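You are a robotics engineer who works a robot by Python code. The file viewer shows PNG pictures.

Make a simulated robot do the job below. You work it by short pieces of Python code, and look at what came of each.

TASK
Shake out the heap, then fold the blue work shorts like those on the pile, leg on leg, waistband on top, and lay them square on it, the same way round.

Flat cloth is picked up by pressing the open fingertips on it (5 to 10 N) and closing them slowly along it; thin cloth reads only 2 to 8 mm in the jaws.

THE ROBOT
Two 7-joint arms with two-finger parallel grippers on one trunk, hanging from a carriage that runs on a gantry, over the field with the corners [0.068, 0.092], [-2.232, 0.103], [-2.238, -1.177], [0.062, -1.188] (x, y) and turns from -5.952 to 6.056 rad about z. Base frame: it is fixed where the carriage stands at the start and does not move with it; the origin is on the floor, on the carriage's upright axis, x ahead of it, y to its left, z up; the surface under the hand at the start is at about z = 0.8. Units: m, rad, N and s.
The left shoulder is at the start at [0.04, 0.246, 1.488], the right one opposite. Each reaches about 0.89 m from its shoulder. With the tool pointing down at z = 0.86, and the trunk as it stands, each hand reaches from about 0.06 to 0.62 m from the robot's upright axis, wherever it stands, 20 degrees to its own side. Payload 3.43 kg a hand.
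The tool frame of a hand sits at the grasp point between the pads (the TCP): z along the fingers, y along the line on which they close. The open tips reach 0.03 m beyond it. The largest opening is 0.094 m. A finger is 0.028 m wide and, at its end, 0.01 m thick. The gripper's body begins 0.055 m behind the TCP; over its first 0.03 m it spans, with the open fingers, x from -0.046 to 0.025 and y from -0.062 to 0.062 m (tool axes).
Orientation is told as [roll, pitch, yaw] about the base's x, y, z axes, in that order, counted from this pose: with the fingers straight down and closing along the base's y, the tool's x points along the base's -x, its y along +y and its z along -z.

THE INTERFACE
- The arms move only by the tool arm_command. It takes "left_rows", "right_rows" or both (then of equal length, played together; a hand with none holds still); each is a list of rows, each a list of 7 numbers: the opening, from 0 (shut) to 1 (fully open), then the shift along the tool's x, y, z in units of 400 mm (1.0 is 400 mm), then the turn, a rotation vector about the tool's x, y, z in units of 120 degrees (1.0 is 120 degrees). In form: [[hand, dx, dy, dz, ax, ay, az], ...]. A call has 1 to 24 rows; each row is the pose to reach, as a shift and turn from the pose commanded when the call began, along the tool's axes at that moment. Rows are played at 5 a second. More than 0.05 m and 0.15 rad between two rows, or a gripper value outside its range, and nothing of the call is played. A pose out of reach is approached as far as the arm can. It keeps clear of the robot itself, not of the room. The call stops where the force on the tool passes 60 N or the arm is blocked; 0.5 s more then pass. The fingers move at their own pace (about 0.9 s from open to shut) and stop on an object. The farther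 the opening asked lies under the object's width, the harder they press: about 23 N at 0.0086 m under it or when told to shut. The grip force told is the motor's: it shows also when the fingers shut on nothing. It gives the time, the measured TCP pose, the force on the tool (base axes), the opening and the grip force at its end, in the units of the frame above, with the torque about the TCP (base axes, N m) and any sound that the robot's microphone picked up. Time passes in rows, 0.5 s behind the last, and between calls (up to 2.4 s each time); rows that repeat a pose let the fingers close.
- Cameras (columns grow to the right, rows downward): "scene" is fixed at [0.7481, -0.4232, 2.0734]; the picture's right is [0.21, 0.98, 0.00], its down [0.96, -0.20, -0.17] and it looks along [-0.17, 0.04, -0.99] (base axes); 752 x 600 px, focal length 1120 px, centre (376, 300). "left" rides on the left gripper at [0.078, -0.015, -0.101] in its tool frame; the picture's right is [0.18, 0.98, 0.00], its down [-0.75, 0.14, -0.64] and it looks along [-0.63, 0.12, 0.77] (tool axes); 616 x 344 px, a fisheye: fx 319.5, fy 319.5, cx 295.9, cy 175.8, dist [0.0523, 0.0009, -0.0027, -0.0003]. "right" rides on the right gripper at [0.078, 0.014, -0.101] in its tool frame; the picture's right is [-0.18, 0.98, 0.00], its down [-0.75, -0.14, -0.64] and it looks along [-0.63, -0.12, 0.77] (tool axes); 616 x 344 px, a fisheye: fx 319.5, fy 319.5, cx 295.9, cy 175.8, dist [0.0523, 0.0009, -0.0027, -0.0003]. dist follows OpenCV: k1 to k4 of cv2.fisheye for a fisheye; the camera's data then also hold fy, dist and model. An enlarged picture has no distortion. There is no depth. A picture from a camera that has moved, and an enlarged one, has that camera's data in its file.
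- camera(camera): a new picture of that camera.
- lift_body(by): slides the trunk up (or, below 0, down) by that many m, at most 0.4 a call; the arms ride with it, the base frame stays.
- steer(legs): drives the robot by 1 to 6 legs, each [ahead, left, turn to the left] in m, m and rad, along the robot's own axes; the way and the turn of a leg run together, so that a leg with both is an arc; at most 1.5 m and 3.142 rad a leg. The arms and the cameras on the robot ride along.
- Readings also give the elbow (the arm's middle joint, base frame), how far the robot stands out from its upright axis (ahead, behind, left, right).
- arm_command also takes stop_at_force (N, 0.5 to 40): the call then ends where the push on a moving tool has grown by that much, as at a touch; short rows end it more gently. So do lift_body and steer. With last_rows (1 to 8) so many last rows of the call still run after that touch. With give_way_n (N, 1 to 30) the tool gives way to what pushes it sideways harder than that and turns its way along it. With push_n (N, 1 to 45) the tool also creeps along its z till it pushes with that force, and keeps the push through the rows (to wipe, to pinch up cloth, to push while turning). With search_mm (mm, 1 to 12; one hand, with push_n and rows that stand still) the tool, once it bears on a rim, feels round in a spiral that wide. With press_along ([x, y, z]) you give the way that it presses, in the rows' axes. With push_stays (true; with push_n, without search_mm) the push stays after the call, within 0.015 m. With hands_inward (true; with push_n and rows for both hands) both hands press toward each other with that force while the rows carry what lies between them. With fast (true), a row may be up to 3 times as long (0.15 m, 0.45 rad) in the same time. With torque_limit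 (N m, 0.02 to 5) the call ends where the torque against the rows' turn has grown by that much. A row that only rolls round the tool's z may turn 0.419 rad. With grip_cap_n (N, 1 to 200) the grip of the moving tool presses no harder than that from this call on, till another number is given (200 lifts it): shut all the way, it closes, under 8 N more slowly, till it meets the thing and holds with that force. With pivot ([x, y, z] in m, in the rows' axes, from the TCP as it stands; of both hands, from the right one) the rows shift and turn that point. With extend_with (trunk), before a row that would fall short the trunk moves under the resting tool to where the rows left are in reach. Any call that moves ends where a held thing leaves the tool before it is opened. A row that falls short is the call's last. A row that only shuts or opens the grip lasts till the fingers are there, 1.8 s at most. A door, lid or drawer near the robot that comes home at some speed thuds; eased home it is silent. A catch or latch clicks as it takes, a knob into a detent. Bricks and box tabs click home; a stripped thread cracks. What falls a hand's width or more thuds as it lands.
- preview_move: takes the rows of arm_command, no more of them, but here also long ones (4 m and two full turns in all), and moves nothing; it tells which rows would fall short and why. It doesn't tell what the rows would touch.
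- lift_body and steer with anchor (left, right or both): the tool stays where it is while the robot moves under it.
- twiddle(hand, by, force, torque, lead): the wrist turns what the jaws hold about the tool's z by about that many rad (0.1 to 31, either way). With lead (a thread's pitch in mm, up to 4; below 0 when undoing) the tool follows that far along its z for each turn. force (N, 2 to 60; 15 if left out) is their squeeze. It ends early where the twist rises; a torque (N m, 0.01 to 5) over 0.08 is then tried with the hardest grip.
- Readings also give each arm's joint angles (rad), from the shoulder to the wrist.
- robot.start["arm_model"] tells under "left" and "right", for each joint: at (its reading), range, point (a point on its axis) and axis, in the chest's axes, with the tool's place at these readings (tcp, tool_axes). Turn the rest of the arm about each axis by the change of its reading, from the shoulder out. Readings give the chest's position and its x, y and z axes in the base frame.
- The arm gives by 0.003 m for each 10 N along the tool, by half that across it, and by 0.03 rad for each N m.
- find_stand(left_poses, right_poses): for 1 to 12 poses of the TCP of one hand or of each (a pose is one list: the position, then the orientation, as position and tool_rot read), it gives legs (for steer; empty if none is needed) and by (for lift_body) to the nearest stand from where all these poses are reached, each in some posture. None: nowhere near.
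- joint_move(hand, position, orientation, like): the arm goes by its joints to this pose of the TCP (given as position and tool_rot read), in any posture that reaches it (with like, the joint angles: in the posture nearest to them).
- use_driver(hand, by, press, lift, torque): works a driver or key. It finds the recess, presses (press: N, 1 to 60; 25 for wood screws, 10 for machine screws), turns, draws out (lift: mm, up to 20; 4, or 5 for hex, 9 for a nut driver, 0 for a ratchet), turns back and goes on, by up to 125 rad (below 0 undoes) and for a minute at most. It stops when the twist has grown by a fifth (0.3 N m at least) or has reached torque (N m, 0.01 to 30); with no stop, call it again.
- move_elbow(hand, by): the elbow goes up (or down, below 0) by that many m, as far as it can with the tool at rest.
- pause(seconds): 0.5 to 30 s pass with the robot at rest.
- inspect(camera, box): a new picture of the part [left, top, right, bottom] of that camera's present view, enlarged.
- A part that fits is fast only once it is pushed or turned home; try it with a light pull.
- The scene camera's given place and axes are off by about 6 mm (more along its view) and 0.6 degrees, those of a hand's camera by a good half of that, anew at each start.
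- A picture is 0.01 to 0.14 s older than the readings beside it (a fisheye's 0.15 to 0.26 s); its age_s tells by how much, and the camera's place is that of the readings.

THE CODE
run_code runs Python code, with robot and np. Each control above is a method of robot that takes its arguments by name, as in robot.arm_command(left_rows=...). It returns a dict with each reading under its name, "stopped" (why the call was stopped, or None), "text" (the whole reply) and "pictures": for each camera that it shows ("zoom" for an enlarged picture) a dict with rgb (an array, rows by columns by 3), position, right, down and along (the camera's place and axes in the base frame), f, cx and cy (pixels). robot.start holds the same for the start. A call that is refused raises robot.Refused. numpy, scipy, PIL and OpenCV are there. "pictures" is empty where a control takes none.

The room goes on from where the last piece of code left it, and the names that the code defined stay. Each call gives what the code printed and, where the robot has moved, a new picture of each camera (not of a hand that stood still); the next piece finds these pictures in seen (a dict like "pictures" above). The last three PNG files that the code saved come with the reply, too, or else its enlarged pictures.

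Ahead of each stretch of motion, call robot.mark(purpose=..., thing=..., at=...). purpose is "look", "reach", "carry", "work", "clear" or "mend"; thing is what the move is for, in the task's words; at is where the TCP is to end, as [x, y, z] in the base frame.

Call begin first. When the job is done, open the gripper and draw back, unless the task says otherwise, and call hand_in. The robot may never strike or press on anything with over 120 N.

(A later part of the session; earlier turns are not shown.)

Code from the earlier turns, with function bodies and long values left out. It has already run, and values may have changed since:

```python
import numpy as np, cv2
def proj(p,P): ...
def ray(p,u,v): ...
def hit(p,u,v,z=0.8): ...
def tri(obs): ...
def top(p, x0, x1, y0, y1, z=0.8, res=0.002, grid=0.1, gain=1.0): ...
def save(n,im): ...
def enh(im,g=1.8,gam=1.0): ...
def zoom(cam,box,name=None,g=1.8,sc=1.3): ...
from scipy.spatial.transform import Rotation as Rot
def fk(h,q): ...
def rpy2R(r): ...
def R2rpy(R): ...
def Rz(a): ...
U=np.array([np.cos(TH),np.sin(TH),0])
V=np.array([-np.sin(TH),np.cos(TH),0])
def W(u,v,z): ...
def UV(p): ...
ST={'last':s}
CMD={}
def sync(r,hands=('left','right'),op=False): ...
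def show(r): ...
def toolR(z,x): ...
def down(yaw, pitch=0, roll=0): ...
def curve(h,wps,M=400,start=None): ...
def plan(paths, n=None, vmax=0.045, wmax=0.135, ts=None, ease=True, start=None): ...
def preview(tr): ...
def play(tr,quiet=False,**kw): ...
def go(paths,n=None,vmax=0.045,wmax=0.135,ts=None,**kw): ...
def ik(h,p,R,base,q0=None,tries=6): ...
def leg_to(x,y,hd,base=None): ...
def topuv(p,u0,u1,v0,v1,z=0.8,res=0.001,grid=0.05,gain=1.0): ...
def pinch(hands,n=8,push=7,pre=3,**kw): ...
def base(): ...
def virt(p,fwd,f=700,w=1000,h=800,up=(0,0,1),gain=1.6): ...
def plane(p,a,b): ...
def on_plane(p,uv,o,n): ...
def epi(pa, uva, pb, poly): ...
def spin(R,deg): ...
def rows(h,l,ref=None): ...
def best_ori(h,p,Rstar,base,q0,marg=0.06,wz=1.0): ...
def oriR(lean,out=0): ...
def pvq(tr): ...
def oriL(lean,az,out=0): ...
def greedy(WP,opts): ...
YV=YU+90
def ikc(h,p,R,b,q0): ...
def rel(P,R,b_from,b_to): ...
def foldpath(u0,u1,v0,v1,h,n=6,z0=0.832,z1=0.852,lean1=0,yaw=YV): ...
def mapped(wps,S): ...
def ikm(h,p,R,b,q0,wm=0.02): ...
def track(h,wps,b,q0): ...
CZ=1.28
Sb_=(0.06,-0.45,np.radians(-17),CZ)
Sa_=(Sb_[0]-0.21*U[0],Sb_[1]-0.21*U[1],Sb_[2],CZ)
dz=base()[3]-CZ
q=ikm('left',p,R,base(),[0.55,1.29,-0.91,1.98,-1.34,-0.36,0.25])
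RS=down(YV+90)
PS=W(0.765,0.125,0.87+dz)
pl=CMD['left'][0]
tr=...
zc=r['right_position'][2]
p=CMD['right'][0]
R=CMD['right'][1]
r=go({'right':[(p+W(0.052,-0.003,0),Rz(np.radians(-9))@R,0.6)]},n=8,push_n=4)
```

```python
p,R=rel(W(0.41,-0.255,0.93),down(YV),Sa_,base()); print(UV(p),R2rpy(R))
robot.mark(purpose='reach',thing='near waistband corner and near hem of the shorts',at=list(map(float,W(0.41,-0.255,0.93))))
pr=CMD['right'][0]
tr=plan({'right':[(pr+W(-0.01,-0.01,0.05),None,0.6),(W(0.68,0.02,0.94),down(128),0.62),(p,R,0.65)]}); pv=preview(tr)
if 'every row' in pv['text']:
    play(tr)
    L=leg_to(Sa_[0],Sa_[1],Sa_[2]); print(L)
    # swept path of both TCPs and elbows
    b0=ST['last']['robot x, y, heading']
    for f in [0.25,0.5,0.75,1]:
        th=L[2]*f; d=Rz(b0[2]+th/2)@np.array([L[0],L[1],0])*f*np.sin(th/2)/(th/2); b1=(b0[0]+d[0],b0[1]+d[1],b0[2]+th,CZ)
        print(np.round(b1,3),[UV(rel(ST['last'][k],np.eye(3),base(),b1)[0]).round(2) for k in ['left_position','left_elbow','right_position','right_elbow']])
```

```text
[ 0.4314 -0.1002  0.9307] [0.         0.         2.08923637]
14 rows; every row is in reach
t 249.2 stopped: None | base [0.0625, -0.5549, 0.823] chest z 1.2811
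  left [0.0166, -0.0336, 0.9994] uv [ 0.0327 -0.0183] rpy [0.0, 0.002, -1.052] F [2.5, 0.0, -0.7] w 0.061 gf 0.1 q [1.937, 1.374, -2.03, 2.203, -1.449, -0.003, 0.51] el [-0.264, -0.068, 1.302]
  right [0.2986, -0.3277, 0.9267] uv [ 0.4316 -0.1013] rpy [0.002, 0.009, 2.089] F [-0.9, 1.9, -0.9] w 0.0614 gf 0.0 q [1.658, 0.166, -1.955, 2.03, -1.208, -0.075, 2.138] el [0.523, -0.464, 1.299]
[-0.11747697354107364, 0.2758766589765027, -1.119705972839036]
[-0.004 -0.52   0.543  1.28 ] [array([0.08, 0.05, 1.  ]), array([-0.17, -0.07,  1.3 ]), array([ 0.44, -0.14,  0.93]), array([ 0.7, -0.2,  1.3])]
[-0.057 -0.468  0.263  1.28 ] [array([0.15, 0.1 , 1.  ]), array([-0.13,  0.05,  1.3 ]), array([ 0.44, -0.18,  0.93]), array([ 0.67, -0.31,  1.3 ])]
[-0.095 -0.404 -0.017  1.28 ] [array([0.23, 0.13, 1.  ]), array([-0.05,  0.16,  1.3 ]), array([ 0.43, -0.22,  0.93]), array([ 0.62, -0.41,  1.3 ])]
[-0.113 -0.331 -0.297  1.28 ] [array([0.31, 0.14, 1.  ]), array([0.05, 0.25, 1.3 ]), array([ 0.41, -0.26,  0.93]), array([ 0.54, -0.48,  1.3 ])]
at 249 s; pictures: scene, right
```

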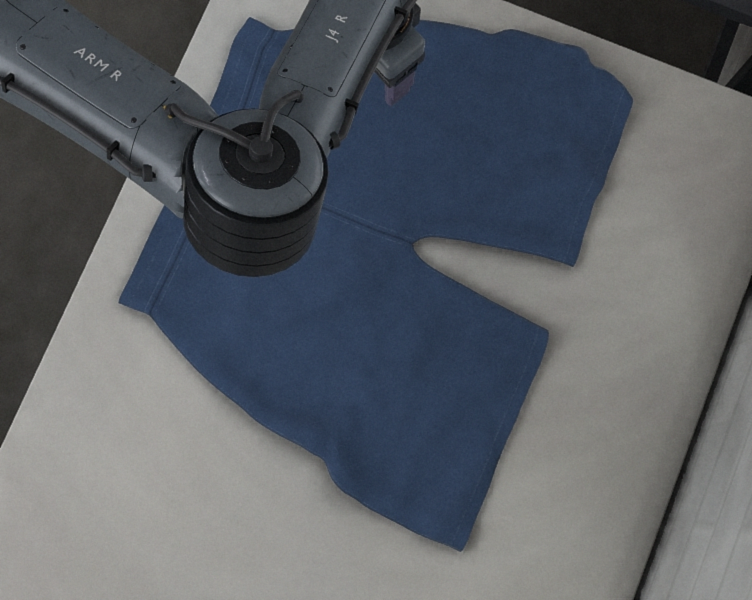

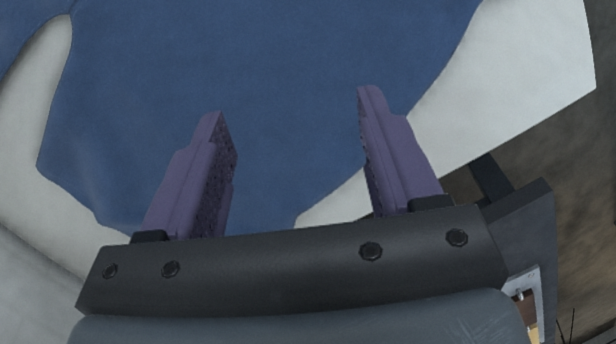

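```python
r=robot.steer(legs=[L]); sync(r); show(r)
Sz=zoom('scene',[90,0,680,580])
save('a.png',topuv(Sz,0.2,0.95,-0.38,0.36,z=0.806,res=0.0008,gain=1.9))
Lh=zoom('left',[130,0,470,240],'b.png',2.0,1.4)
```

```text
t 252.5 stopped: None | base [-0.1137, -0.3316, -0.28] chest z 1.281
  left [0.3313, -0.0515, 0.9994] uv [0.3023 0.1449] rpy [0.0, 0.002, -2.156] F [2.3, -2.2, 0.4] w 0.061 gf 0.0 q [1.937, 1.374, -2.03, 2.203, -1.449, -0.002, 0.51] el [0.174, 0.184, 1.302]
  right [0.1961, -0.4362, 0.9268] uv [ 0.4085 -0.2488] rpy [0.002, 0.009, 0.986] F [-0.7, 0.5, 0.8] w 0.0614 gf 0.1 q [1.658, 0.168, -1.955, 2.032, -1.206, -0.075, 2.136] el [0.175, -0.698, 1.299]
at 252 s; pictures: scene, right, left, a.png, b.png
```

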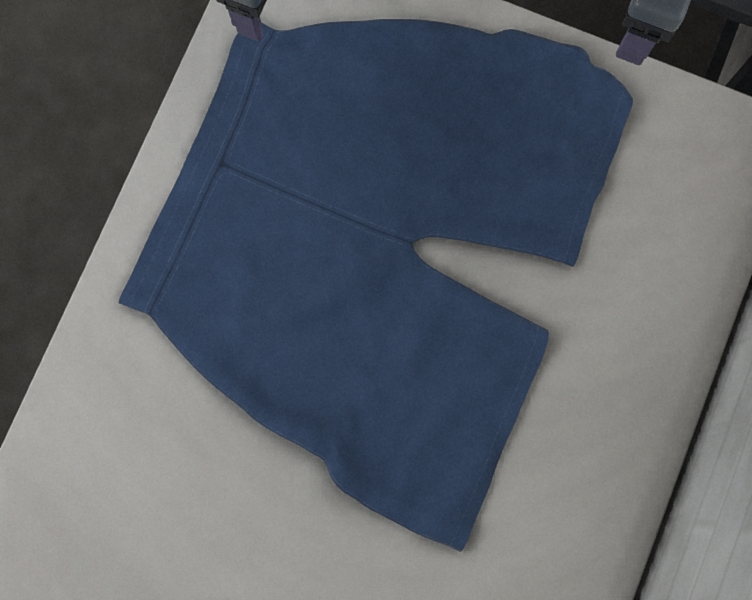

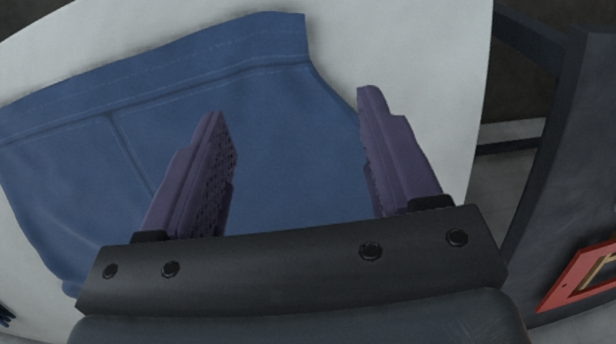

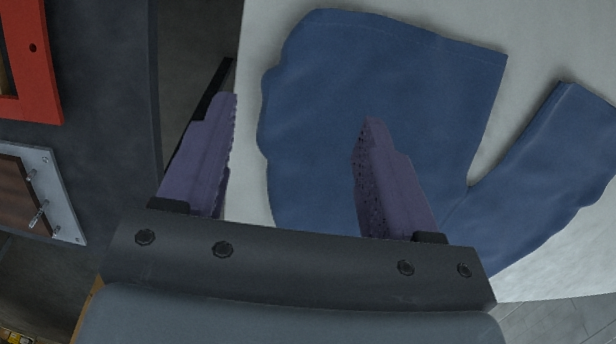

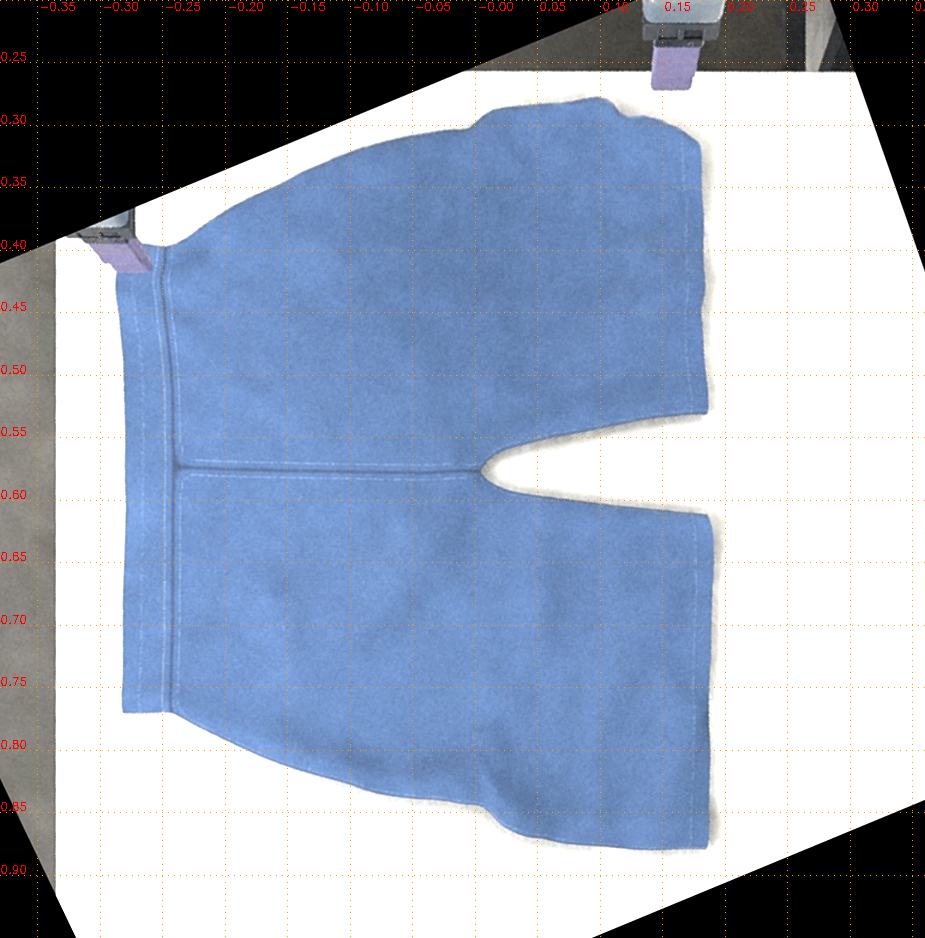

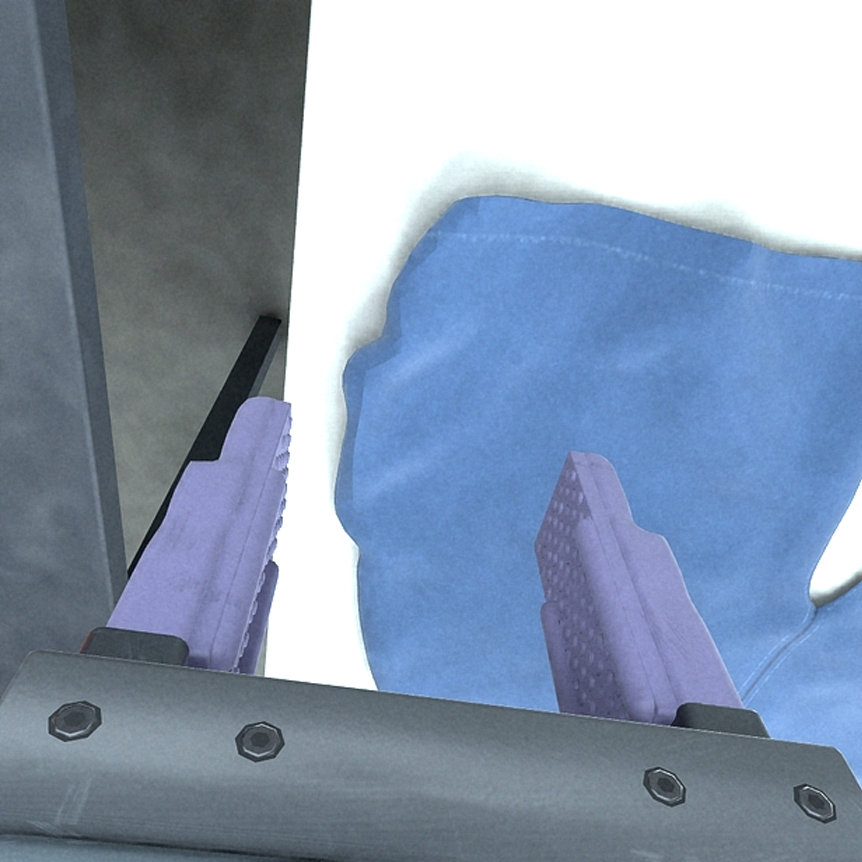

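```python
Rh=zoom('right',[130,0,470,240])
save('a.png',np.hstack([topuv(Lh,0.22,0.5,-0.02,0.24,z=0.806,res=0.0005,gain=1.6,grid=0.02),topuv(Rh,0.22,0.5,-0.32,-0.08,z=0.806,res=0.0005,gain=1.6,grid=0.02)]))
def tiltv(R,deg): return Rot.from_rotvec(-V*np.radians(deg)).as_matrix()@R   # fingers lean toward +u
RLp=tiltv(down(YV-180),3); RRp=tiltv(down(YV),3)
for R in (RLp,RRp):
    for sgn in (1,-1): print(UV(R@[0,sgn*0.03,0.03]))
print(pvq(plan({'left':[(W(0.302,0.095,0.83),RLp,0.6),(W(0.33,0.095,0.84),RLp,0),(W(0.39,0.095,0.97),RLp,0),(W(0.49,0.095,1.03),RLp,0)],'right':[(W(0.417,-0.25,0.83),RRp,0.6),(W(0.44,-0.25,0.84),RRp,0),(W(0.46,-0.25,0.89),RRp,0),(W(0.49,-0.25,0.92),RRp,0)]})))
```

```text
[ 0.0315  0.     -0.0284]
[-0.0284 -0.     -0.0315]
[-0.0284  0.     -0.0315]
[ 0.0315 -0.     -0.0284]
every row is in reach
at 252 s; pictures: scene, a.png
```

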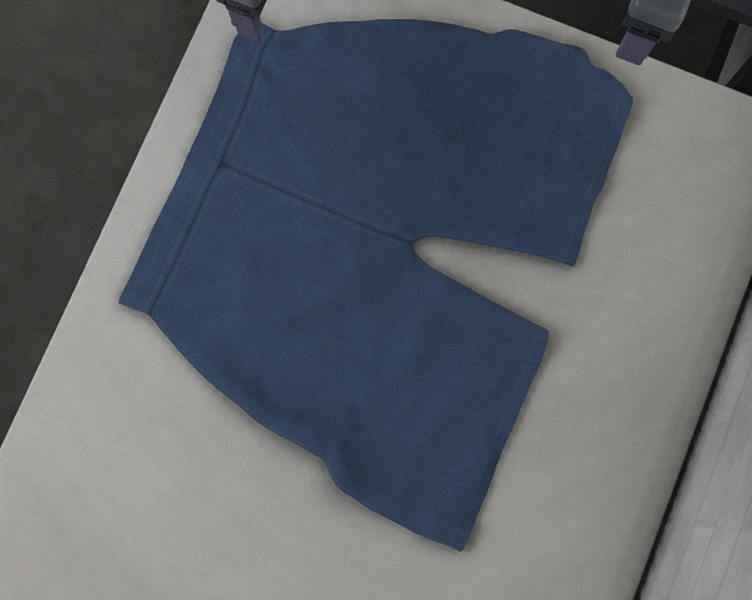

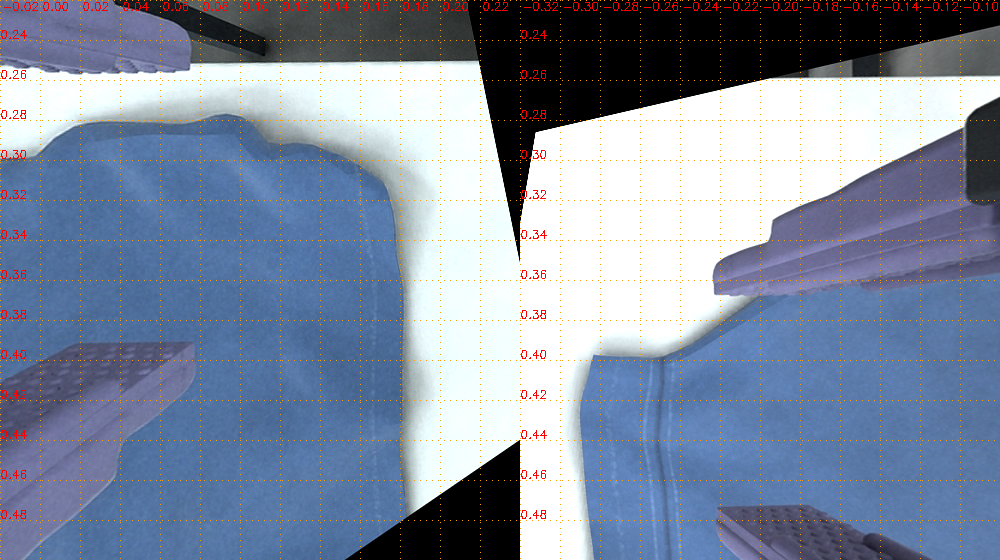

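```python
OL=0.6; OR_=0.55
GL=W(0.299,0.08,0.839); GR=W(0.414,-0.262,0.839)
robot.mark(purpose='reach',thing='near side seam of the shorts, at waistband and hem',at=list(map(float,GL)))
go({'left':[(GL+[0,0,0.04],RLp,OL),(GL,RLp,OL)],'right':[(GR+[0,0,0.03],RRp,OR_),(GR,RRp,OR_)]},vmax=0.03)
def rake(spec,n=8,pre=4,push=7,**kw):
    tr={}
    for h,d in spec.items():
        p,R,o=CMD[h]; half=o*0.094/2-0.004
        tr[h]=[(p,R,o)]*pre+[(p+d*half*min(1,(i+1)/n*1.0),R,o*(1-(i+1)/n)) for i in range(n)]+[(p+d*half,R,0.)]*3
    return play(tr,push_n=push,**kw)
zoom('left',[160,30,440,230],'a.png',2.0,1.2); zoom('right',[160,30,440,230],'b.png',2.0,1.2);
```

```text
t 254.5 stopped: None | base [-0.1138, -0.3314, -0.28] chest z 1.2804
  left [0.2914, -0.1033, 0.839] uv [0.2987 0.0797] rpy [0.054, 0.002, -2.171] F [1.3, -0.5, 0.9] w 0.0579 gf 0.0 q [1.494, 1.18, -2.142, 2.131, -0.972, -0.377, 0.522] el [0.224, 0.145, 1.252]
  right [0.1927, -0.4499, 0.8391] uv [ 0.4134 -0.262 ] rpy [-0.052, -0.002, 0.969] F [-0.3, 2.1, -1.1] w 0.0515 gf 0.1 q [1.508, 0.145, -2.105, 1.923, -1.1, -0.286, 2.061] el [0.176, -0.692, 1.243]
at 254 s; pictures: scene, right, left, a.png, b.png
```

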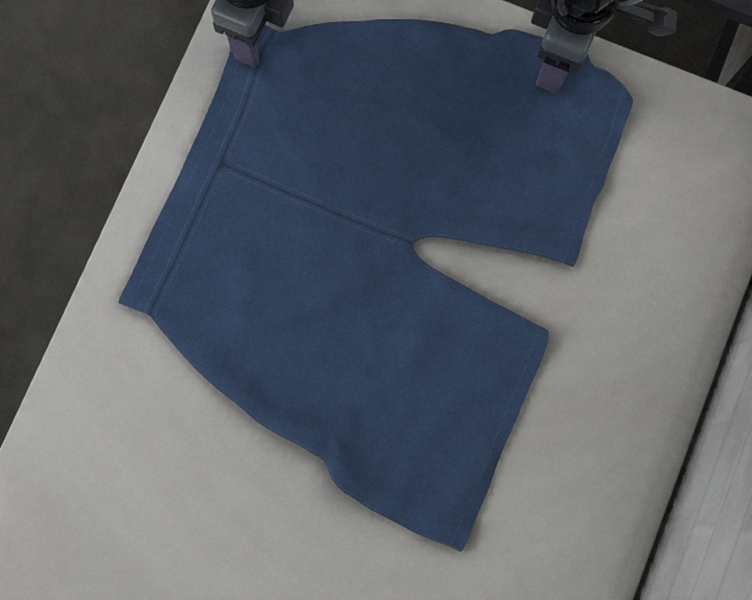

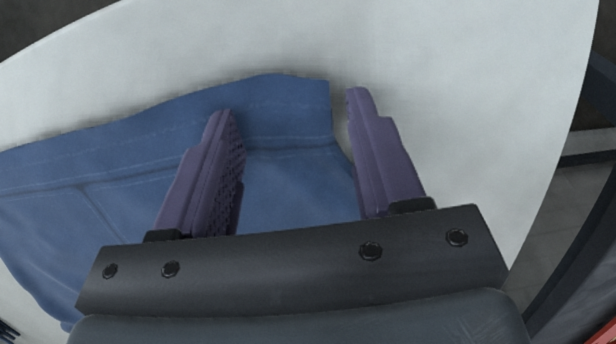

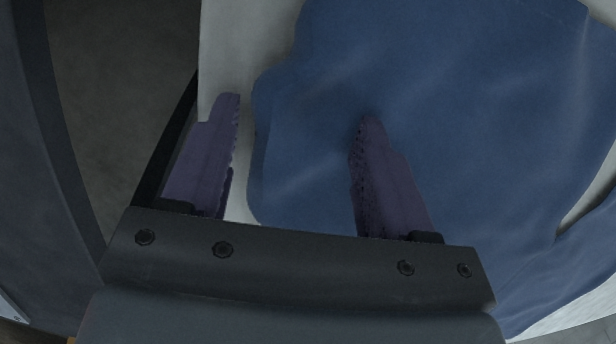

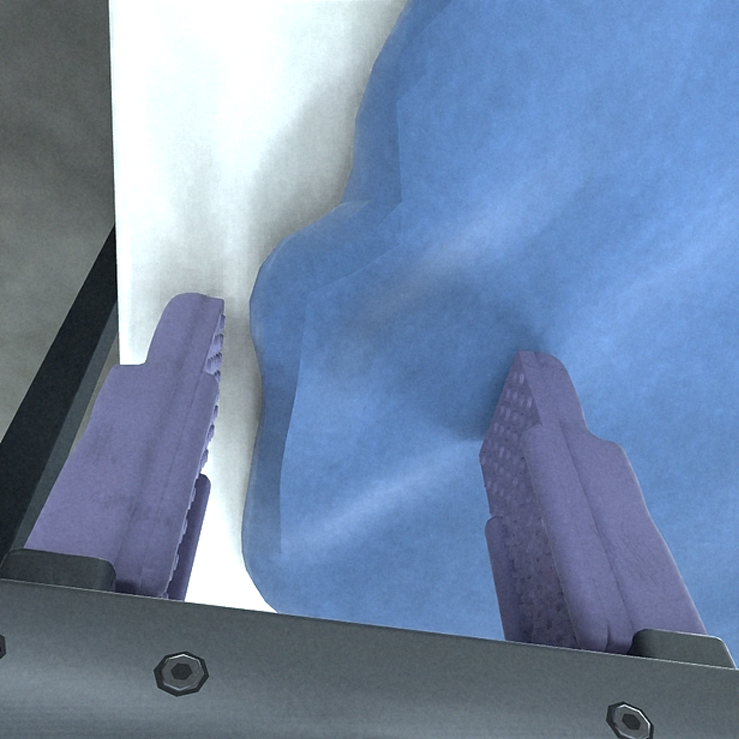

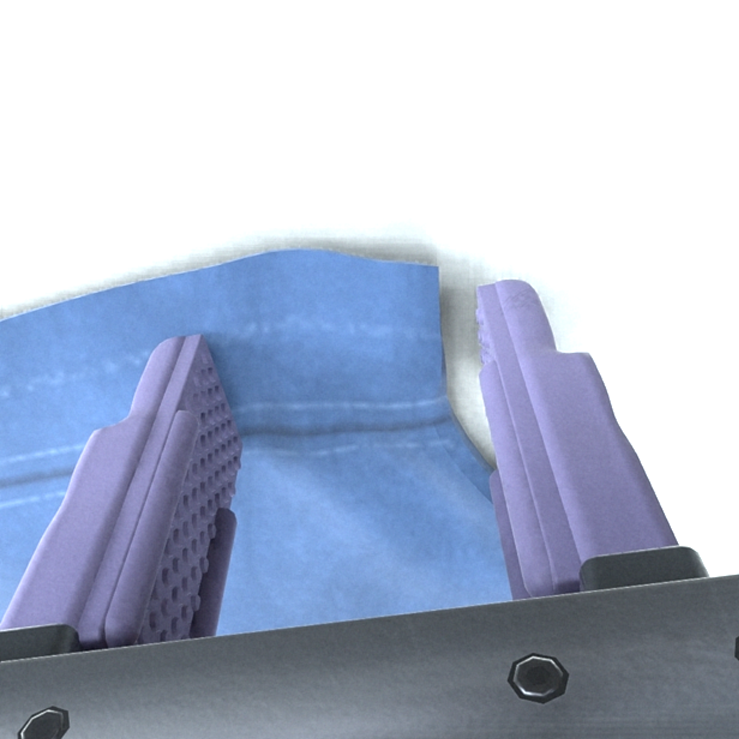

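```python
r=rake({'left':U,'right':U},pre=5)
zoom('left',[160,30,440,230],'a.png',2.0,1.2); zoom('right',[160,30,440,230],'b.png',2.0,1.2);
```

```text
NOTE None ['left'] ["left joints allow a turn about the tool's z of: [3.491, -2.443]", "right joints allow a turn about the tool's z of: [1.047, -5.236]"]
t 258.0 stopped: None | base [-0.1138, -0.3314, -0.28] chest z 1.2804
  left [0.3122, -0.1168, 0.8319] uv [0.3235 0.0803] rpy [0.056, -0.004, -2.173] F [-0.9, -0.9, 6.6] w 0.0078 gf 3.7 q [1.473, 1.114, -2.115, 2.054, -0.962, -0.344, 0.525] el [0.24, 0.129, 1.247]
  right [0.2111, -0.4605, 0.8334] uv [ 0.4346 -0.2603] rpy [-0.049, -0.002, 0.969] F [-1.2, 2.1, 6.4] w 0.0086 gf 22.7 q [1.503, 0.169, -2.108, 1.869, -1.079, -0.264, 1.986] el [0.173, -0.7, 1.242]
at 258 s; pictures: scene, right, left, a.png, b.png
```

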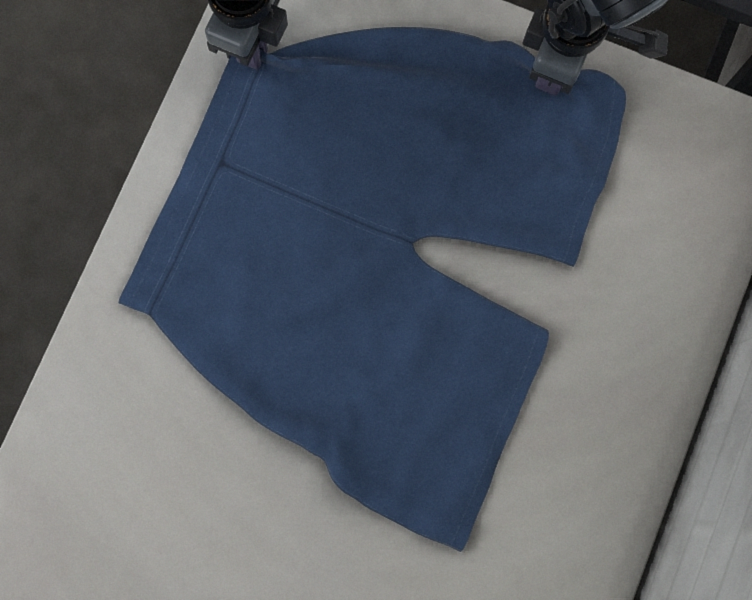

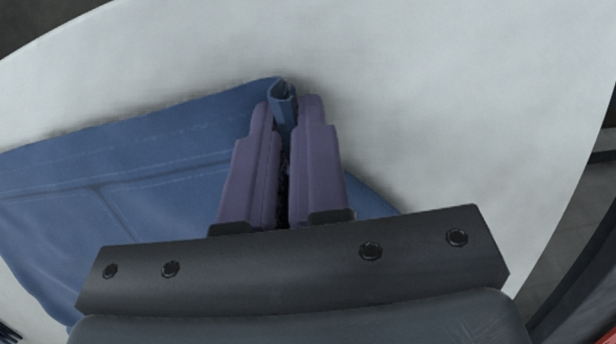

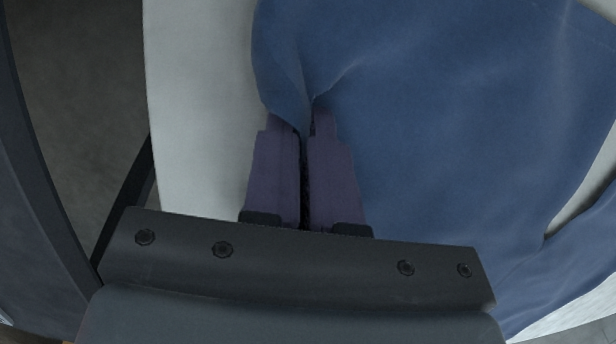

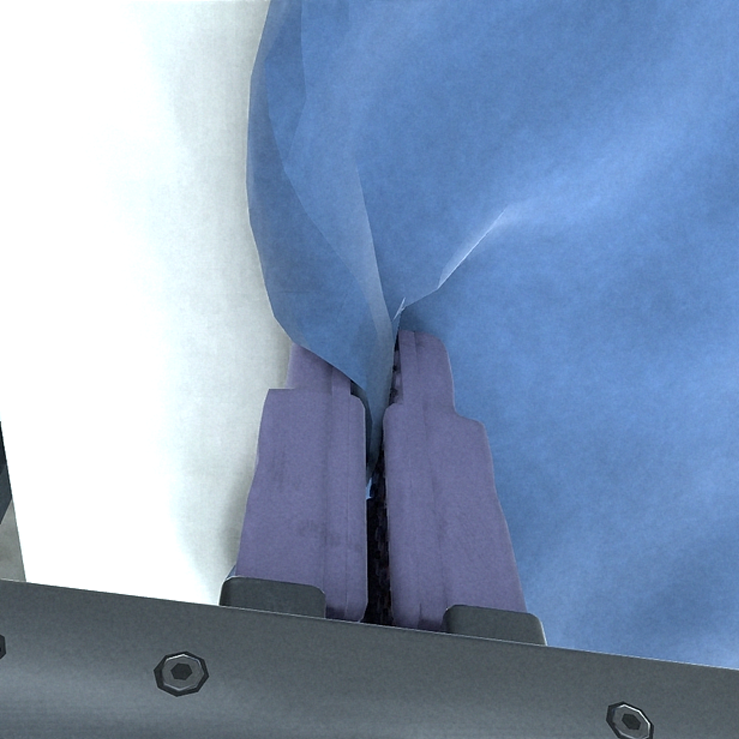

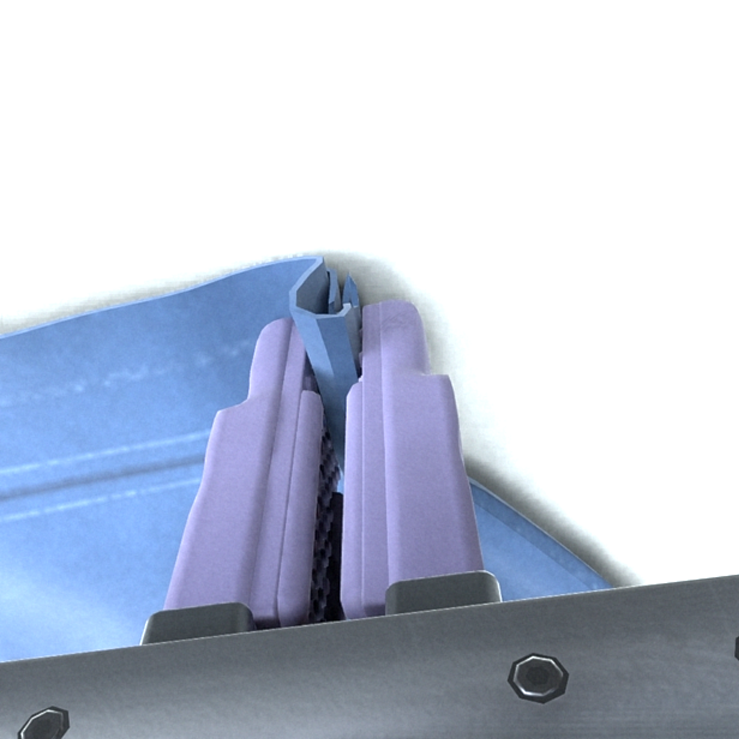

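```python
robot.mark(purpose='work',thing='fold the shorts leg on leg',at=list(map(float,W(0.812,0.08,0.848))))
pl=CMD['left'][0]; pr=CMD['right'][0]
RLv=down(YV-180); RRv=down(YV)
tr=plan({'left':[(pl+[0,0,0.008],RLp,0),(W(0.36,0.08,0.93),RLv,0),(W(0.47,0.08,1.018),RLv,0)],'right':[(pr+[0,0,0.006],RRp,0),(W(0.45,-0.26,0.88),RRv,0),(W(0.485,-0.26,0.913),RRv,0)]},vmax=0.033,ts=[0,1.5,5,9.5]); pv=preview(tr)
if 'every row' in pv['text']: play(tr)
```

```text
12 rows; every row is in reach
t 260.9 stopped: None | base [-0.1138, -0.3314, -0.28] chest z 1.2813
  left [0.4332, -0.2012, 1.0148] uv [0.471  0.0791] rpy [-0.002, 0.002, -2.173] F [1.0, -0.5, -0.1] w 0.0062 gf 23.2 q [1.93, 0.782, -2.08, 1.803, -1.272, 0.188, 0.663] el [0.294, 0.038, 1.358]
  right [0.2532, -0.491, 0.9105] uv [ 0.4865 -0.2617] rpy [0.0, 0.0, 0.967] F [-0.8, 1.0, 0.4] w 0.0083 gf 22.2 q [1.662, 0.274, -2.019, 1.876, -1.141, -0.04, 1.895] el [0.16, -0.732, 1.298]
at 261 s; pictures: scene, right, left
```

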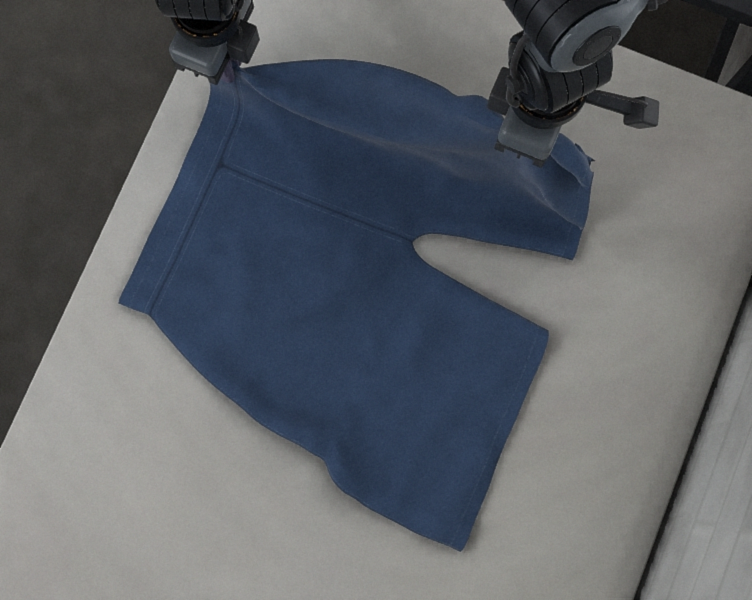

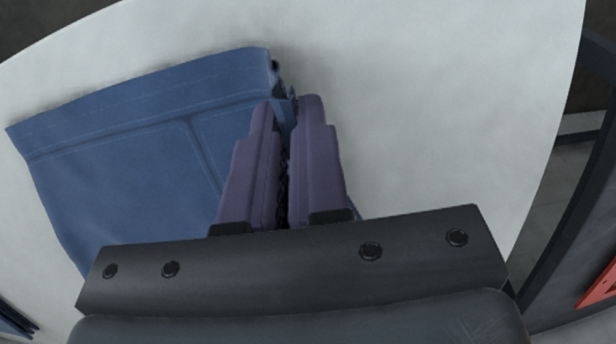

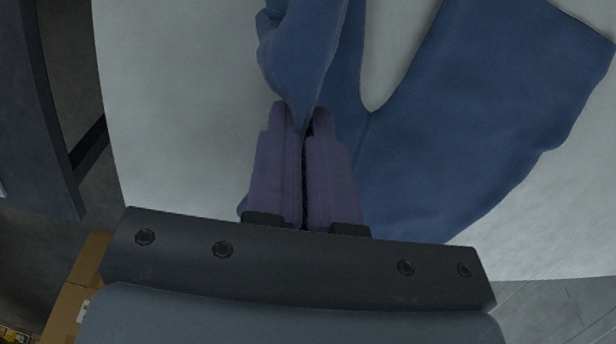

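```python
b0=ST['last']['robot x, y, heading']
r=robot.steer(legs=[leg_to(b0[0]+0.185*U[0],b0[1]+0.185*U[1],b0[2])]); sync(r); show(r)
for lean in [0,-15,-25]:
    print(lean,pvq(plan({'left':[(W(0.76,0.08,0.95),tiltv(RLv,lean*0.6),0),(W(0.812,0.08,0.85),tiltv(RLv,lean),0)],'right':[(W(0.69,-0.26,0.885),tiltv(RRv,-15),0),(W(0.712,-0.26,0.848),tiltv(RRv,-30),0)]})))
```

```text
t 265.2 stopped: None | base [0.0409, -0.435, -0.282] chest z 1.2813
  left [0.5876, -0.3065, 1.0146] uv [0.6579 0.0797] rpy [-0.002, 0.002, -2.175] F [1.7, -1.8, -0.2] w 0.0064 gf 23.5 q [1.929, 0.784, -2.08, 1.805, -1.272, 0.188, 0.663] el [0.449, -0.067, 1.358]
  right [0.4074, -0.5959, 0.9104] uv [ 0.673  -0.2609] rpy [0.0, 0.002, 0.967] F [-1.1, 1.7, 0.4] w 0.0083 gf 21.8 q [1.662, 0.274, -2.019, 1.876, -1.141, -0.04, 1.895] el [0.314, -0.836, 1.298]
0 every row is in reach
-15 left hand would fall short: row 6, 7 (row 6: joint 3 at its end (1 is at the shoulder); short by 0.034 m and 0.035 rad; another posture of the arm reaches the last pose; with extend_with the robot looks for a place from which the rows are in reach)
-25 left hand would fall short: row 5, 6, 7 (row 5: joint 3 at its end (1 is at the shoulder); short by 0.037 m and 0.052 rad; the last pose is in reach with the trunk moved by -0.05 m; with extend_with the robot looks for a place from which the rows are in reach)
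at 266 s; pictures: scene, right, left
```

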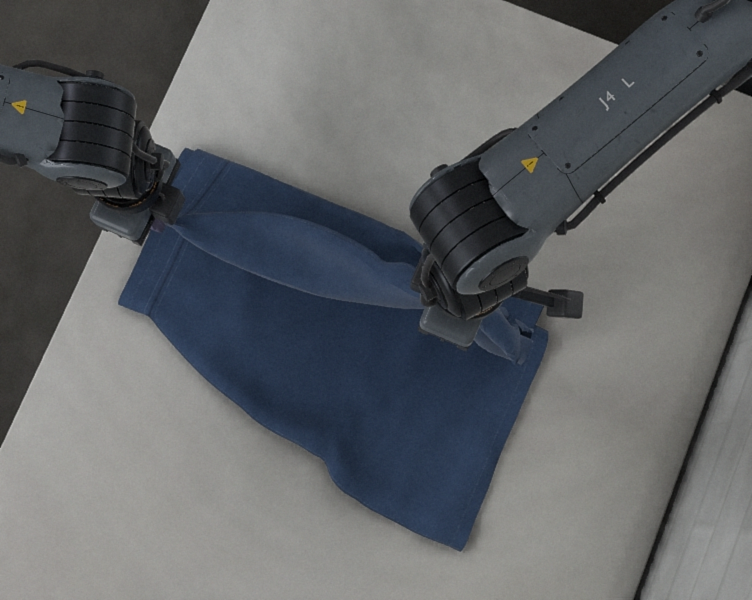

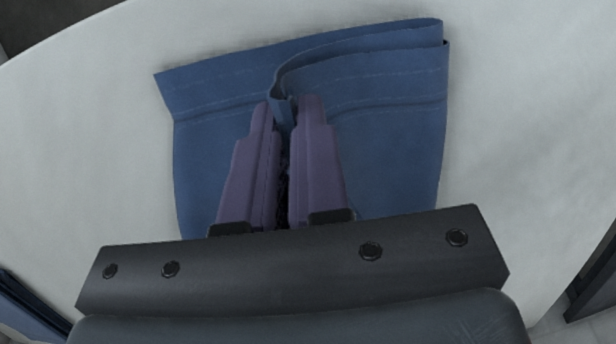

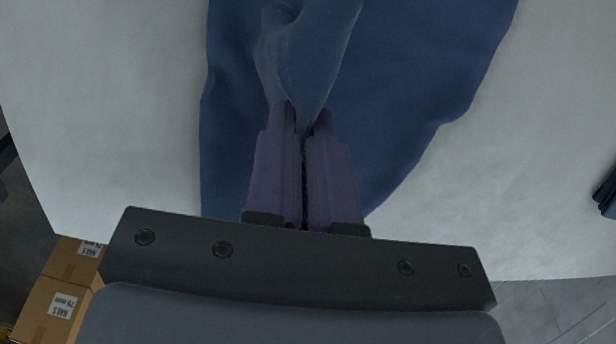

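```python
tr=plan({'left':[(W(0.765,0.08,0.94),RLv,0),(W(0.812,0.08,0.852),tiltv(RLv,-4),0)],'right':[(W(0.695,-0.26,0.885),tiltv(RRv,-18),0),(W(0.716,-0.26,0.848),tiltv(RRv,-35),0)]},vmax=0.028); pv=preview(tr)
if 'every row' in pv['text']: play(tr)
Sz=zoom('scene',[90,0,680,580])
save('a.png',topuv(Sz,0.4,0.95,-0.38,0.30,z=0.81,res=0.0007,gain=1.9))
zoom('left',[130,0,470,240],'b.png',2.0,1.3); zoom('right',[130,0,470,240],'c.png',2.0,1.3);
```

```text
10 rows; every row is in reach
t 270.5 stopped: None | base [0.0414, -0.4352, -0.282] chest z 1.2813
  left [0.7148, -0.3933, 0.8518] uv [0.8119 0.08  ] rpy [-0.066, 0.0, -2.175] F [0.6, -1.6, -0.2] w 0.0064 gf 23.2 q [1.454, 0.103, -2.285, 0.567, -1.098, 0.538, 0.3] el [0.474, -0.292, 1.222]
  right [0.4437, -0.6191, 0.8477] uv [ 0.7161 -0.2595] rpy [0.607, 0.002, 0.965] F [0.7, 1.4, 2.6] w 0.0058 gf 15.6 q [1.459, 0.141, -2.124, 1.127, -1.154, 0.723, 1.314] el [0.328, -0.796, 1.227]
at 271 s; pictures: scene, right, left, a.png, b.png, c.png
```

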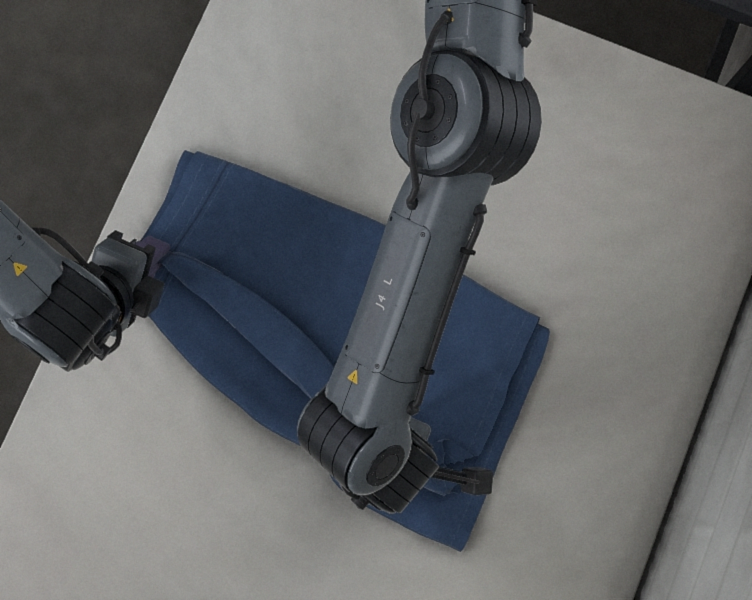

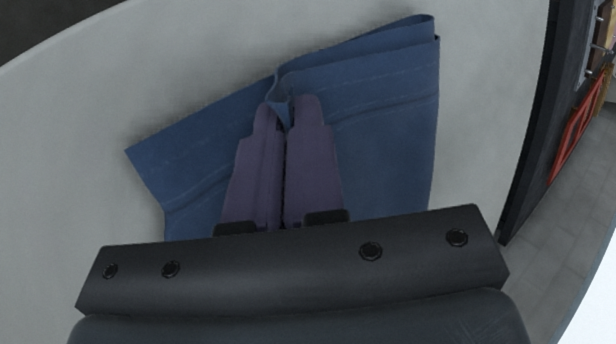

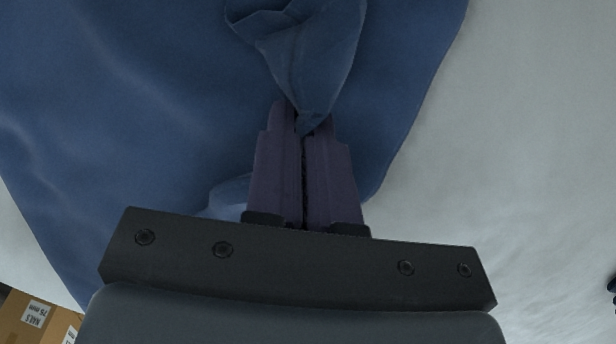

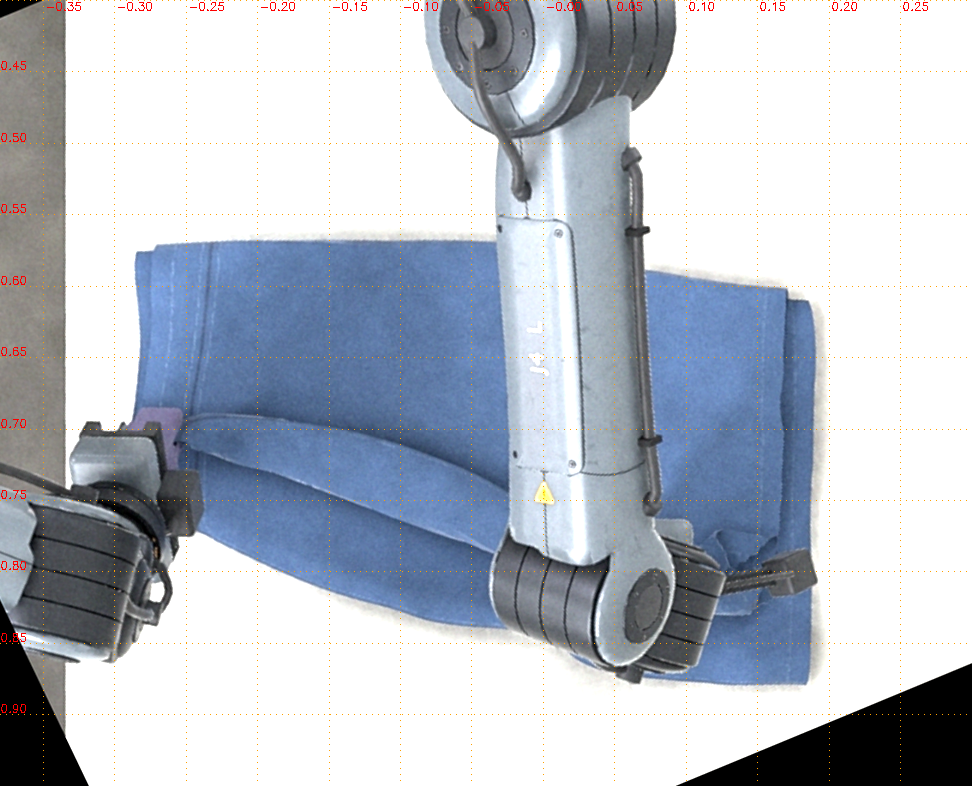

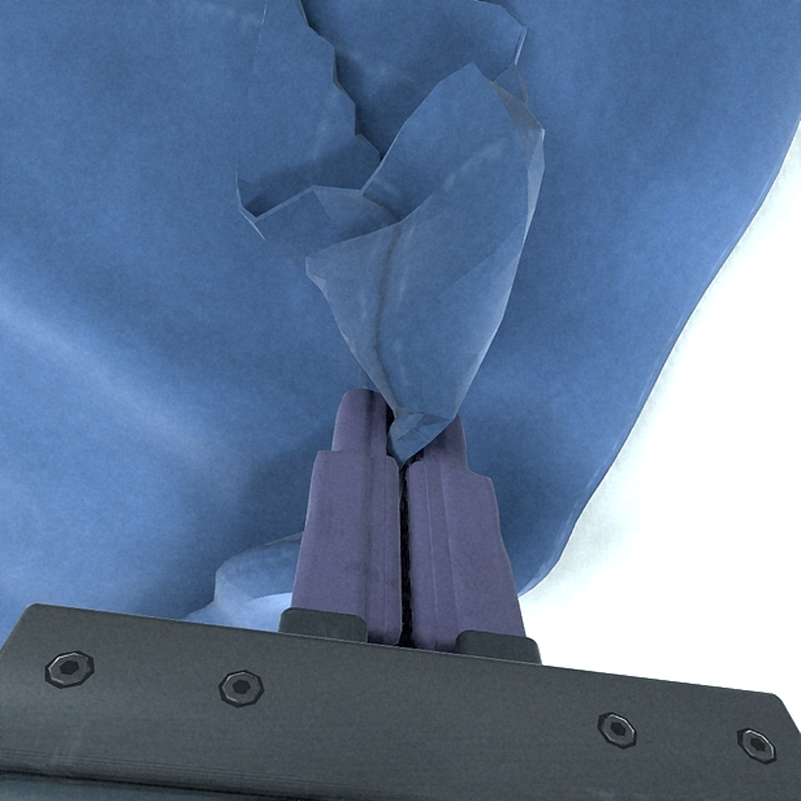

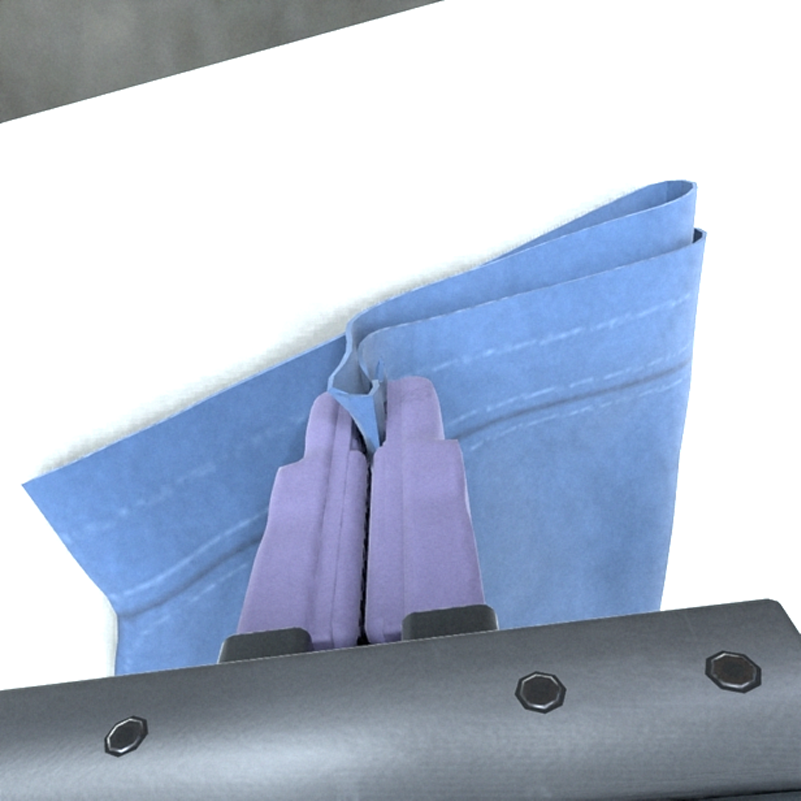

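```python
pl,Rl,_=CMD['left']; pr,Rr_,_=CMD['right']
a=W(0.818,0.093,0.852); b=W(0.718,-0.258,0.848)
tr={'left':[((pl+a)/2,Rl,0),(a,Rl,0),(a,Rl,0.15),(a,Rl,0.3),(a,Rl,0.3)],'right':[((pr+b)/2,Rr_,0),(b,Rr_,0),(b,Rr_,0.15),(b+[0,0,0.003],Rr_,0.3),(b+[0,0,0.004],Rr_,0.3)]}
st={h:l[-1] for h,l in tr.items()}
t2=plan({'left':[(W(0.85,0.093,0.856),tiltv(RLv,6),0.3),(W(0.885,0.093,0.868),tiltv(RLv,16),0.3),(W(0.885,0.10,0.95),tiltv(RLv,16),0.3)],'right':[(W(0.75,-0.258,0.852),tiltv(RRv,-25),0.3),(W(0.785,-0.258,0.862),tiltv(RRv,-15),0.3),(W(0.78,-0.29,0.95),RRv,0.3)]},vmax=0.022,start=st)
for h in tr: tr[h]+=t2[h]
robot.mark(purpose='clear',thing='side seam of the folded leg',at=list(map(float,W(0.885,0.10,0.95))))
pv=preview(tr)
if 'every row' in pv['text']: play(tr)
Sz=zoom('scene',[90,0,680,580])
save('a.png',topuv(Sz,0.4,0.95,-0.38,0.30,z=0.81,res=0.0007,gain=1.9))
zoom('left',[100,0,500,240],'b.png',2.0,1.5);
```

```text
16 rows; every row is in reach
t 279.6 stopped: None | base [0.0414, -0.4353, -0.282] chest z 1.2812
  left [0.7867, -0.418, 0.9499] uv [0.8852 0.1003] rpy [0.278, -0.004, -2.175] F [1.7, -1.5, -0.6] w 0.0285 gf 0.0 q [1.583, 0.316, -1.974, 0.806, -1.005, 0.218, 0.278] el [0.489, -0.226, 1.273]
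  right [0.4795, -0.6807, 0.9501] uv [ 0.7805 -0.2901] rpy [0.0, -0.002, 0.969] F [-0.5, 2.2, -0.5] w 0.0278 gf 0.0 q [1.777, 0.375, -2.072, 1.686, -1.127, 0.143, 1.614] el [0.293, -0.866, 1.333]
at 280 s; pictures: scene, right, left, a.png, b.png
```

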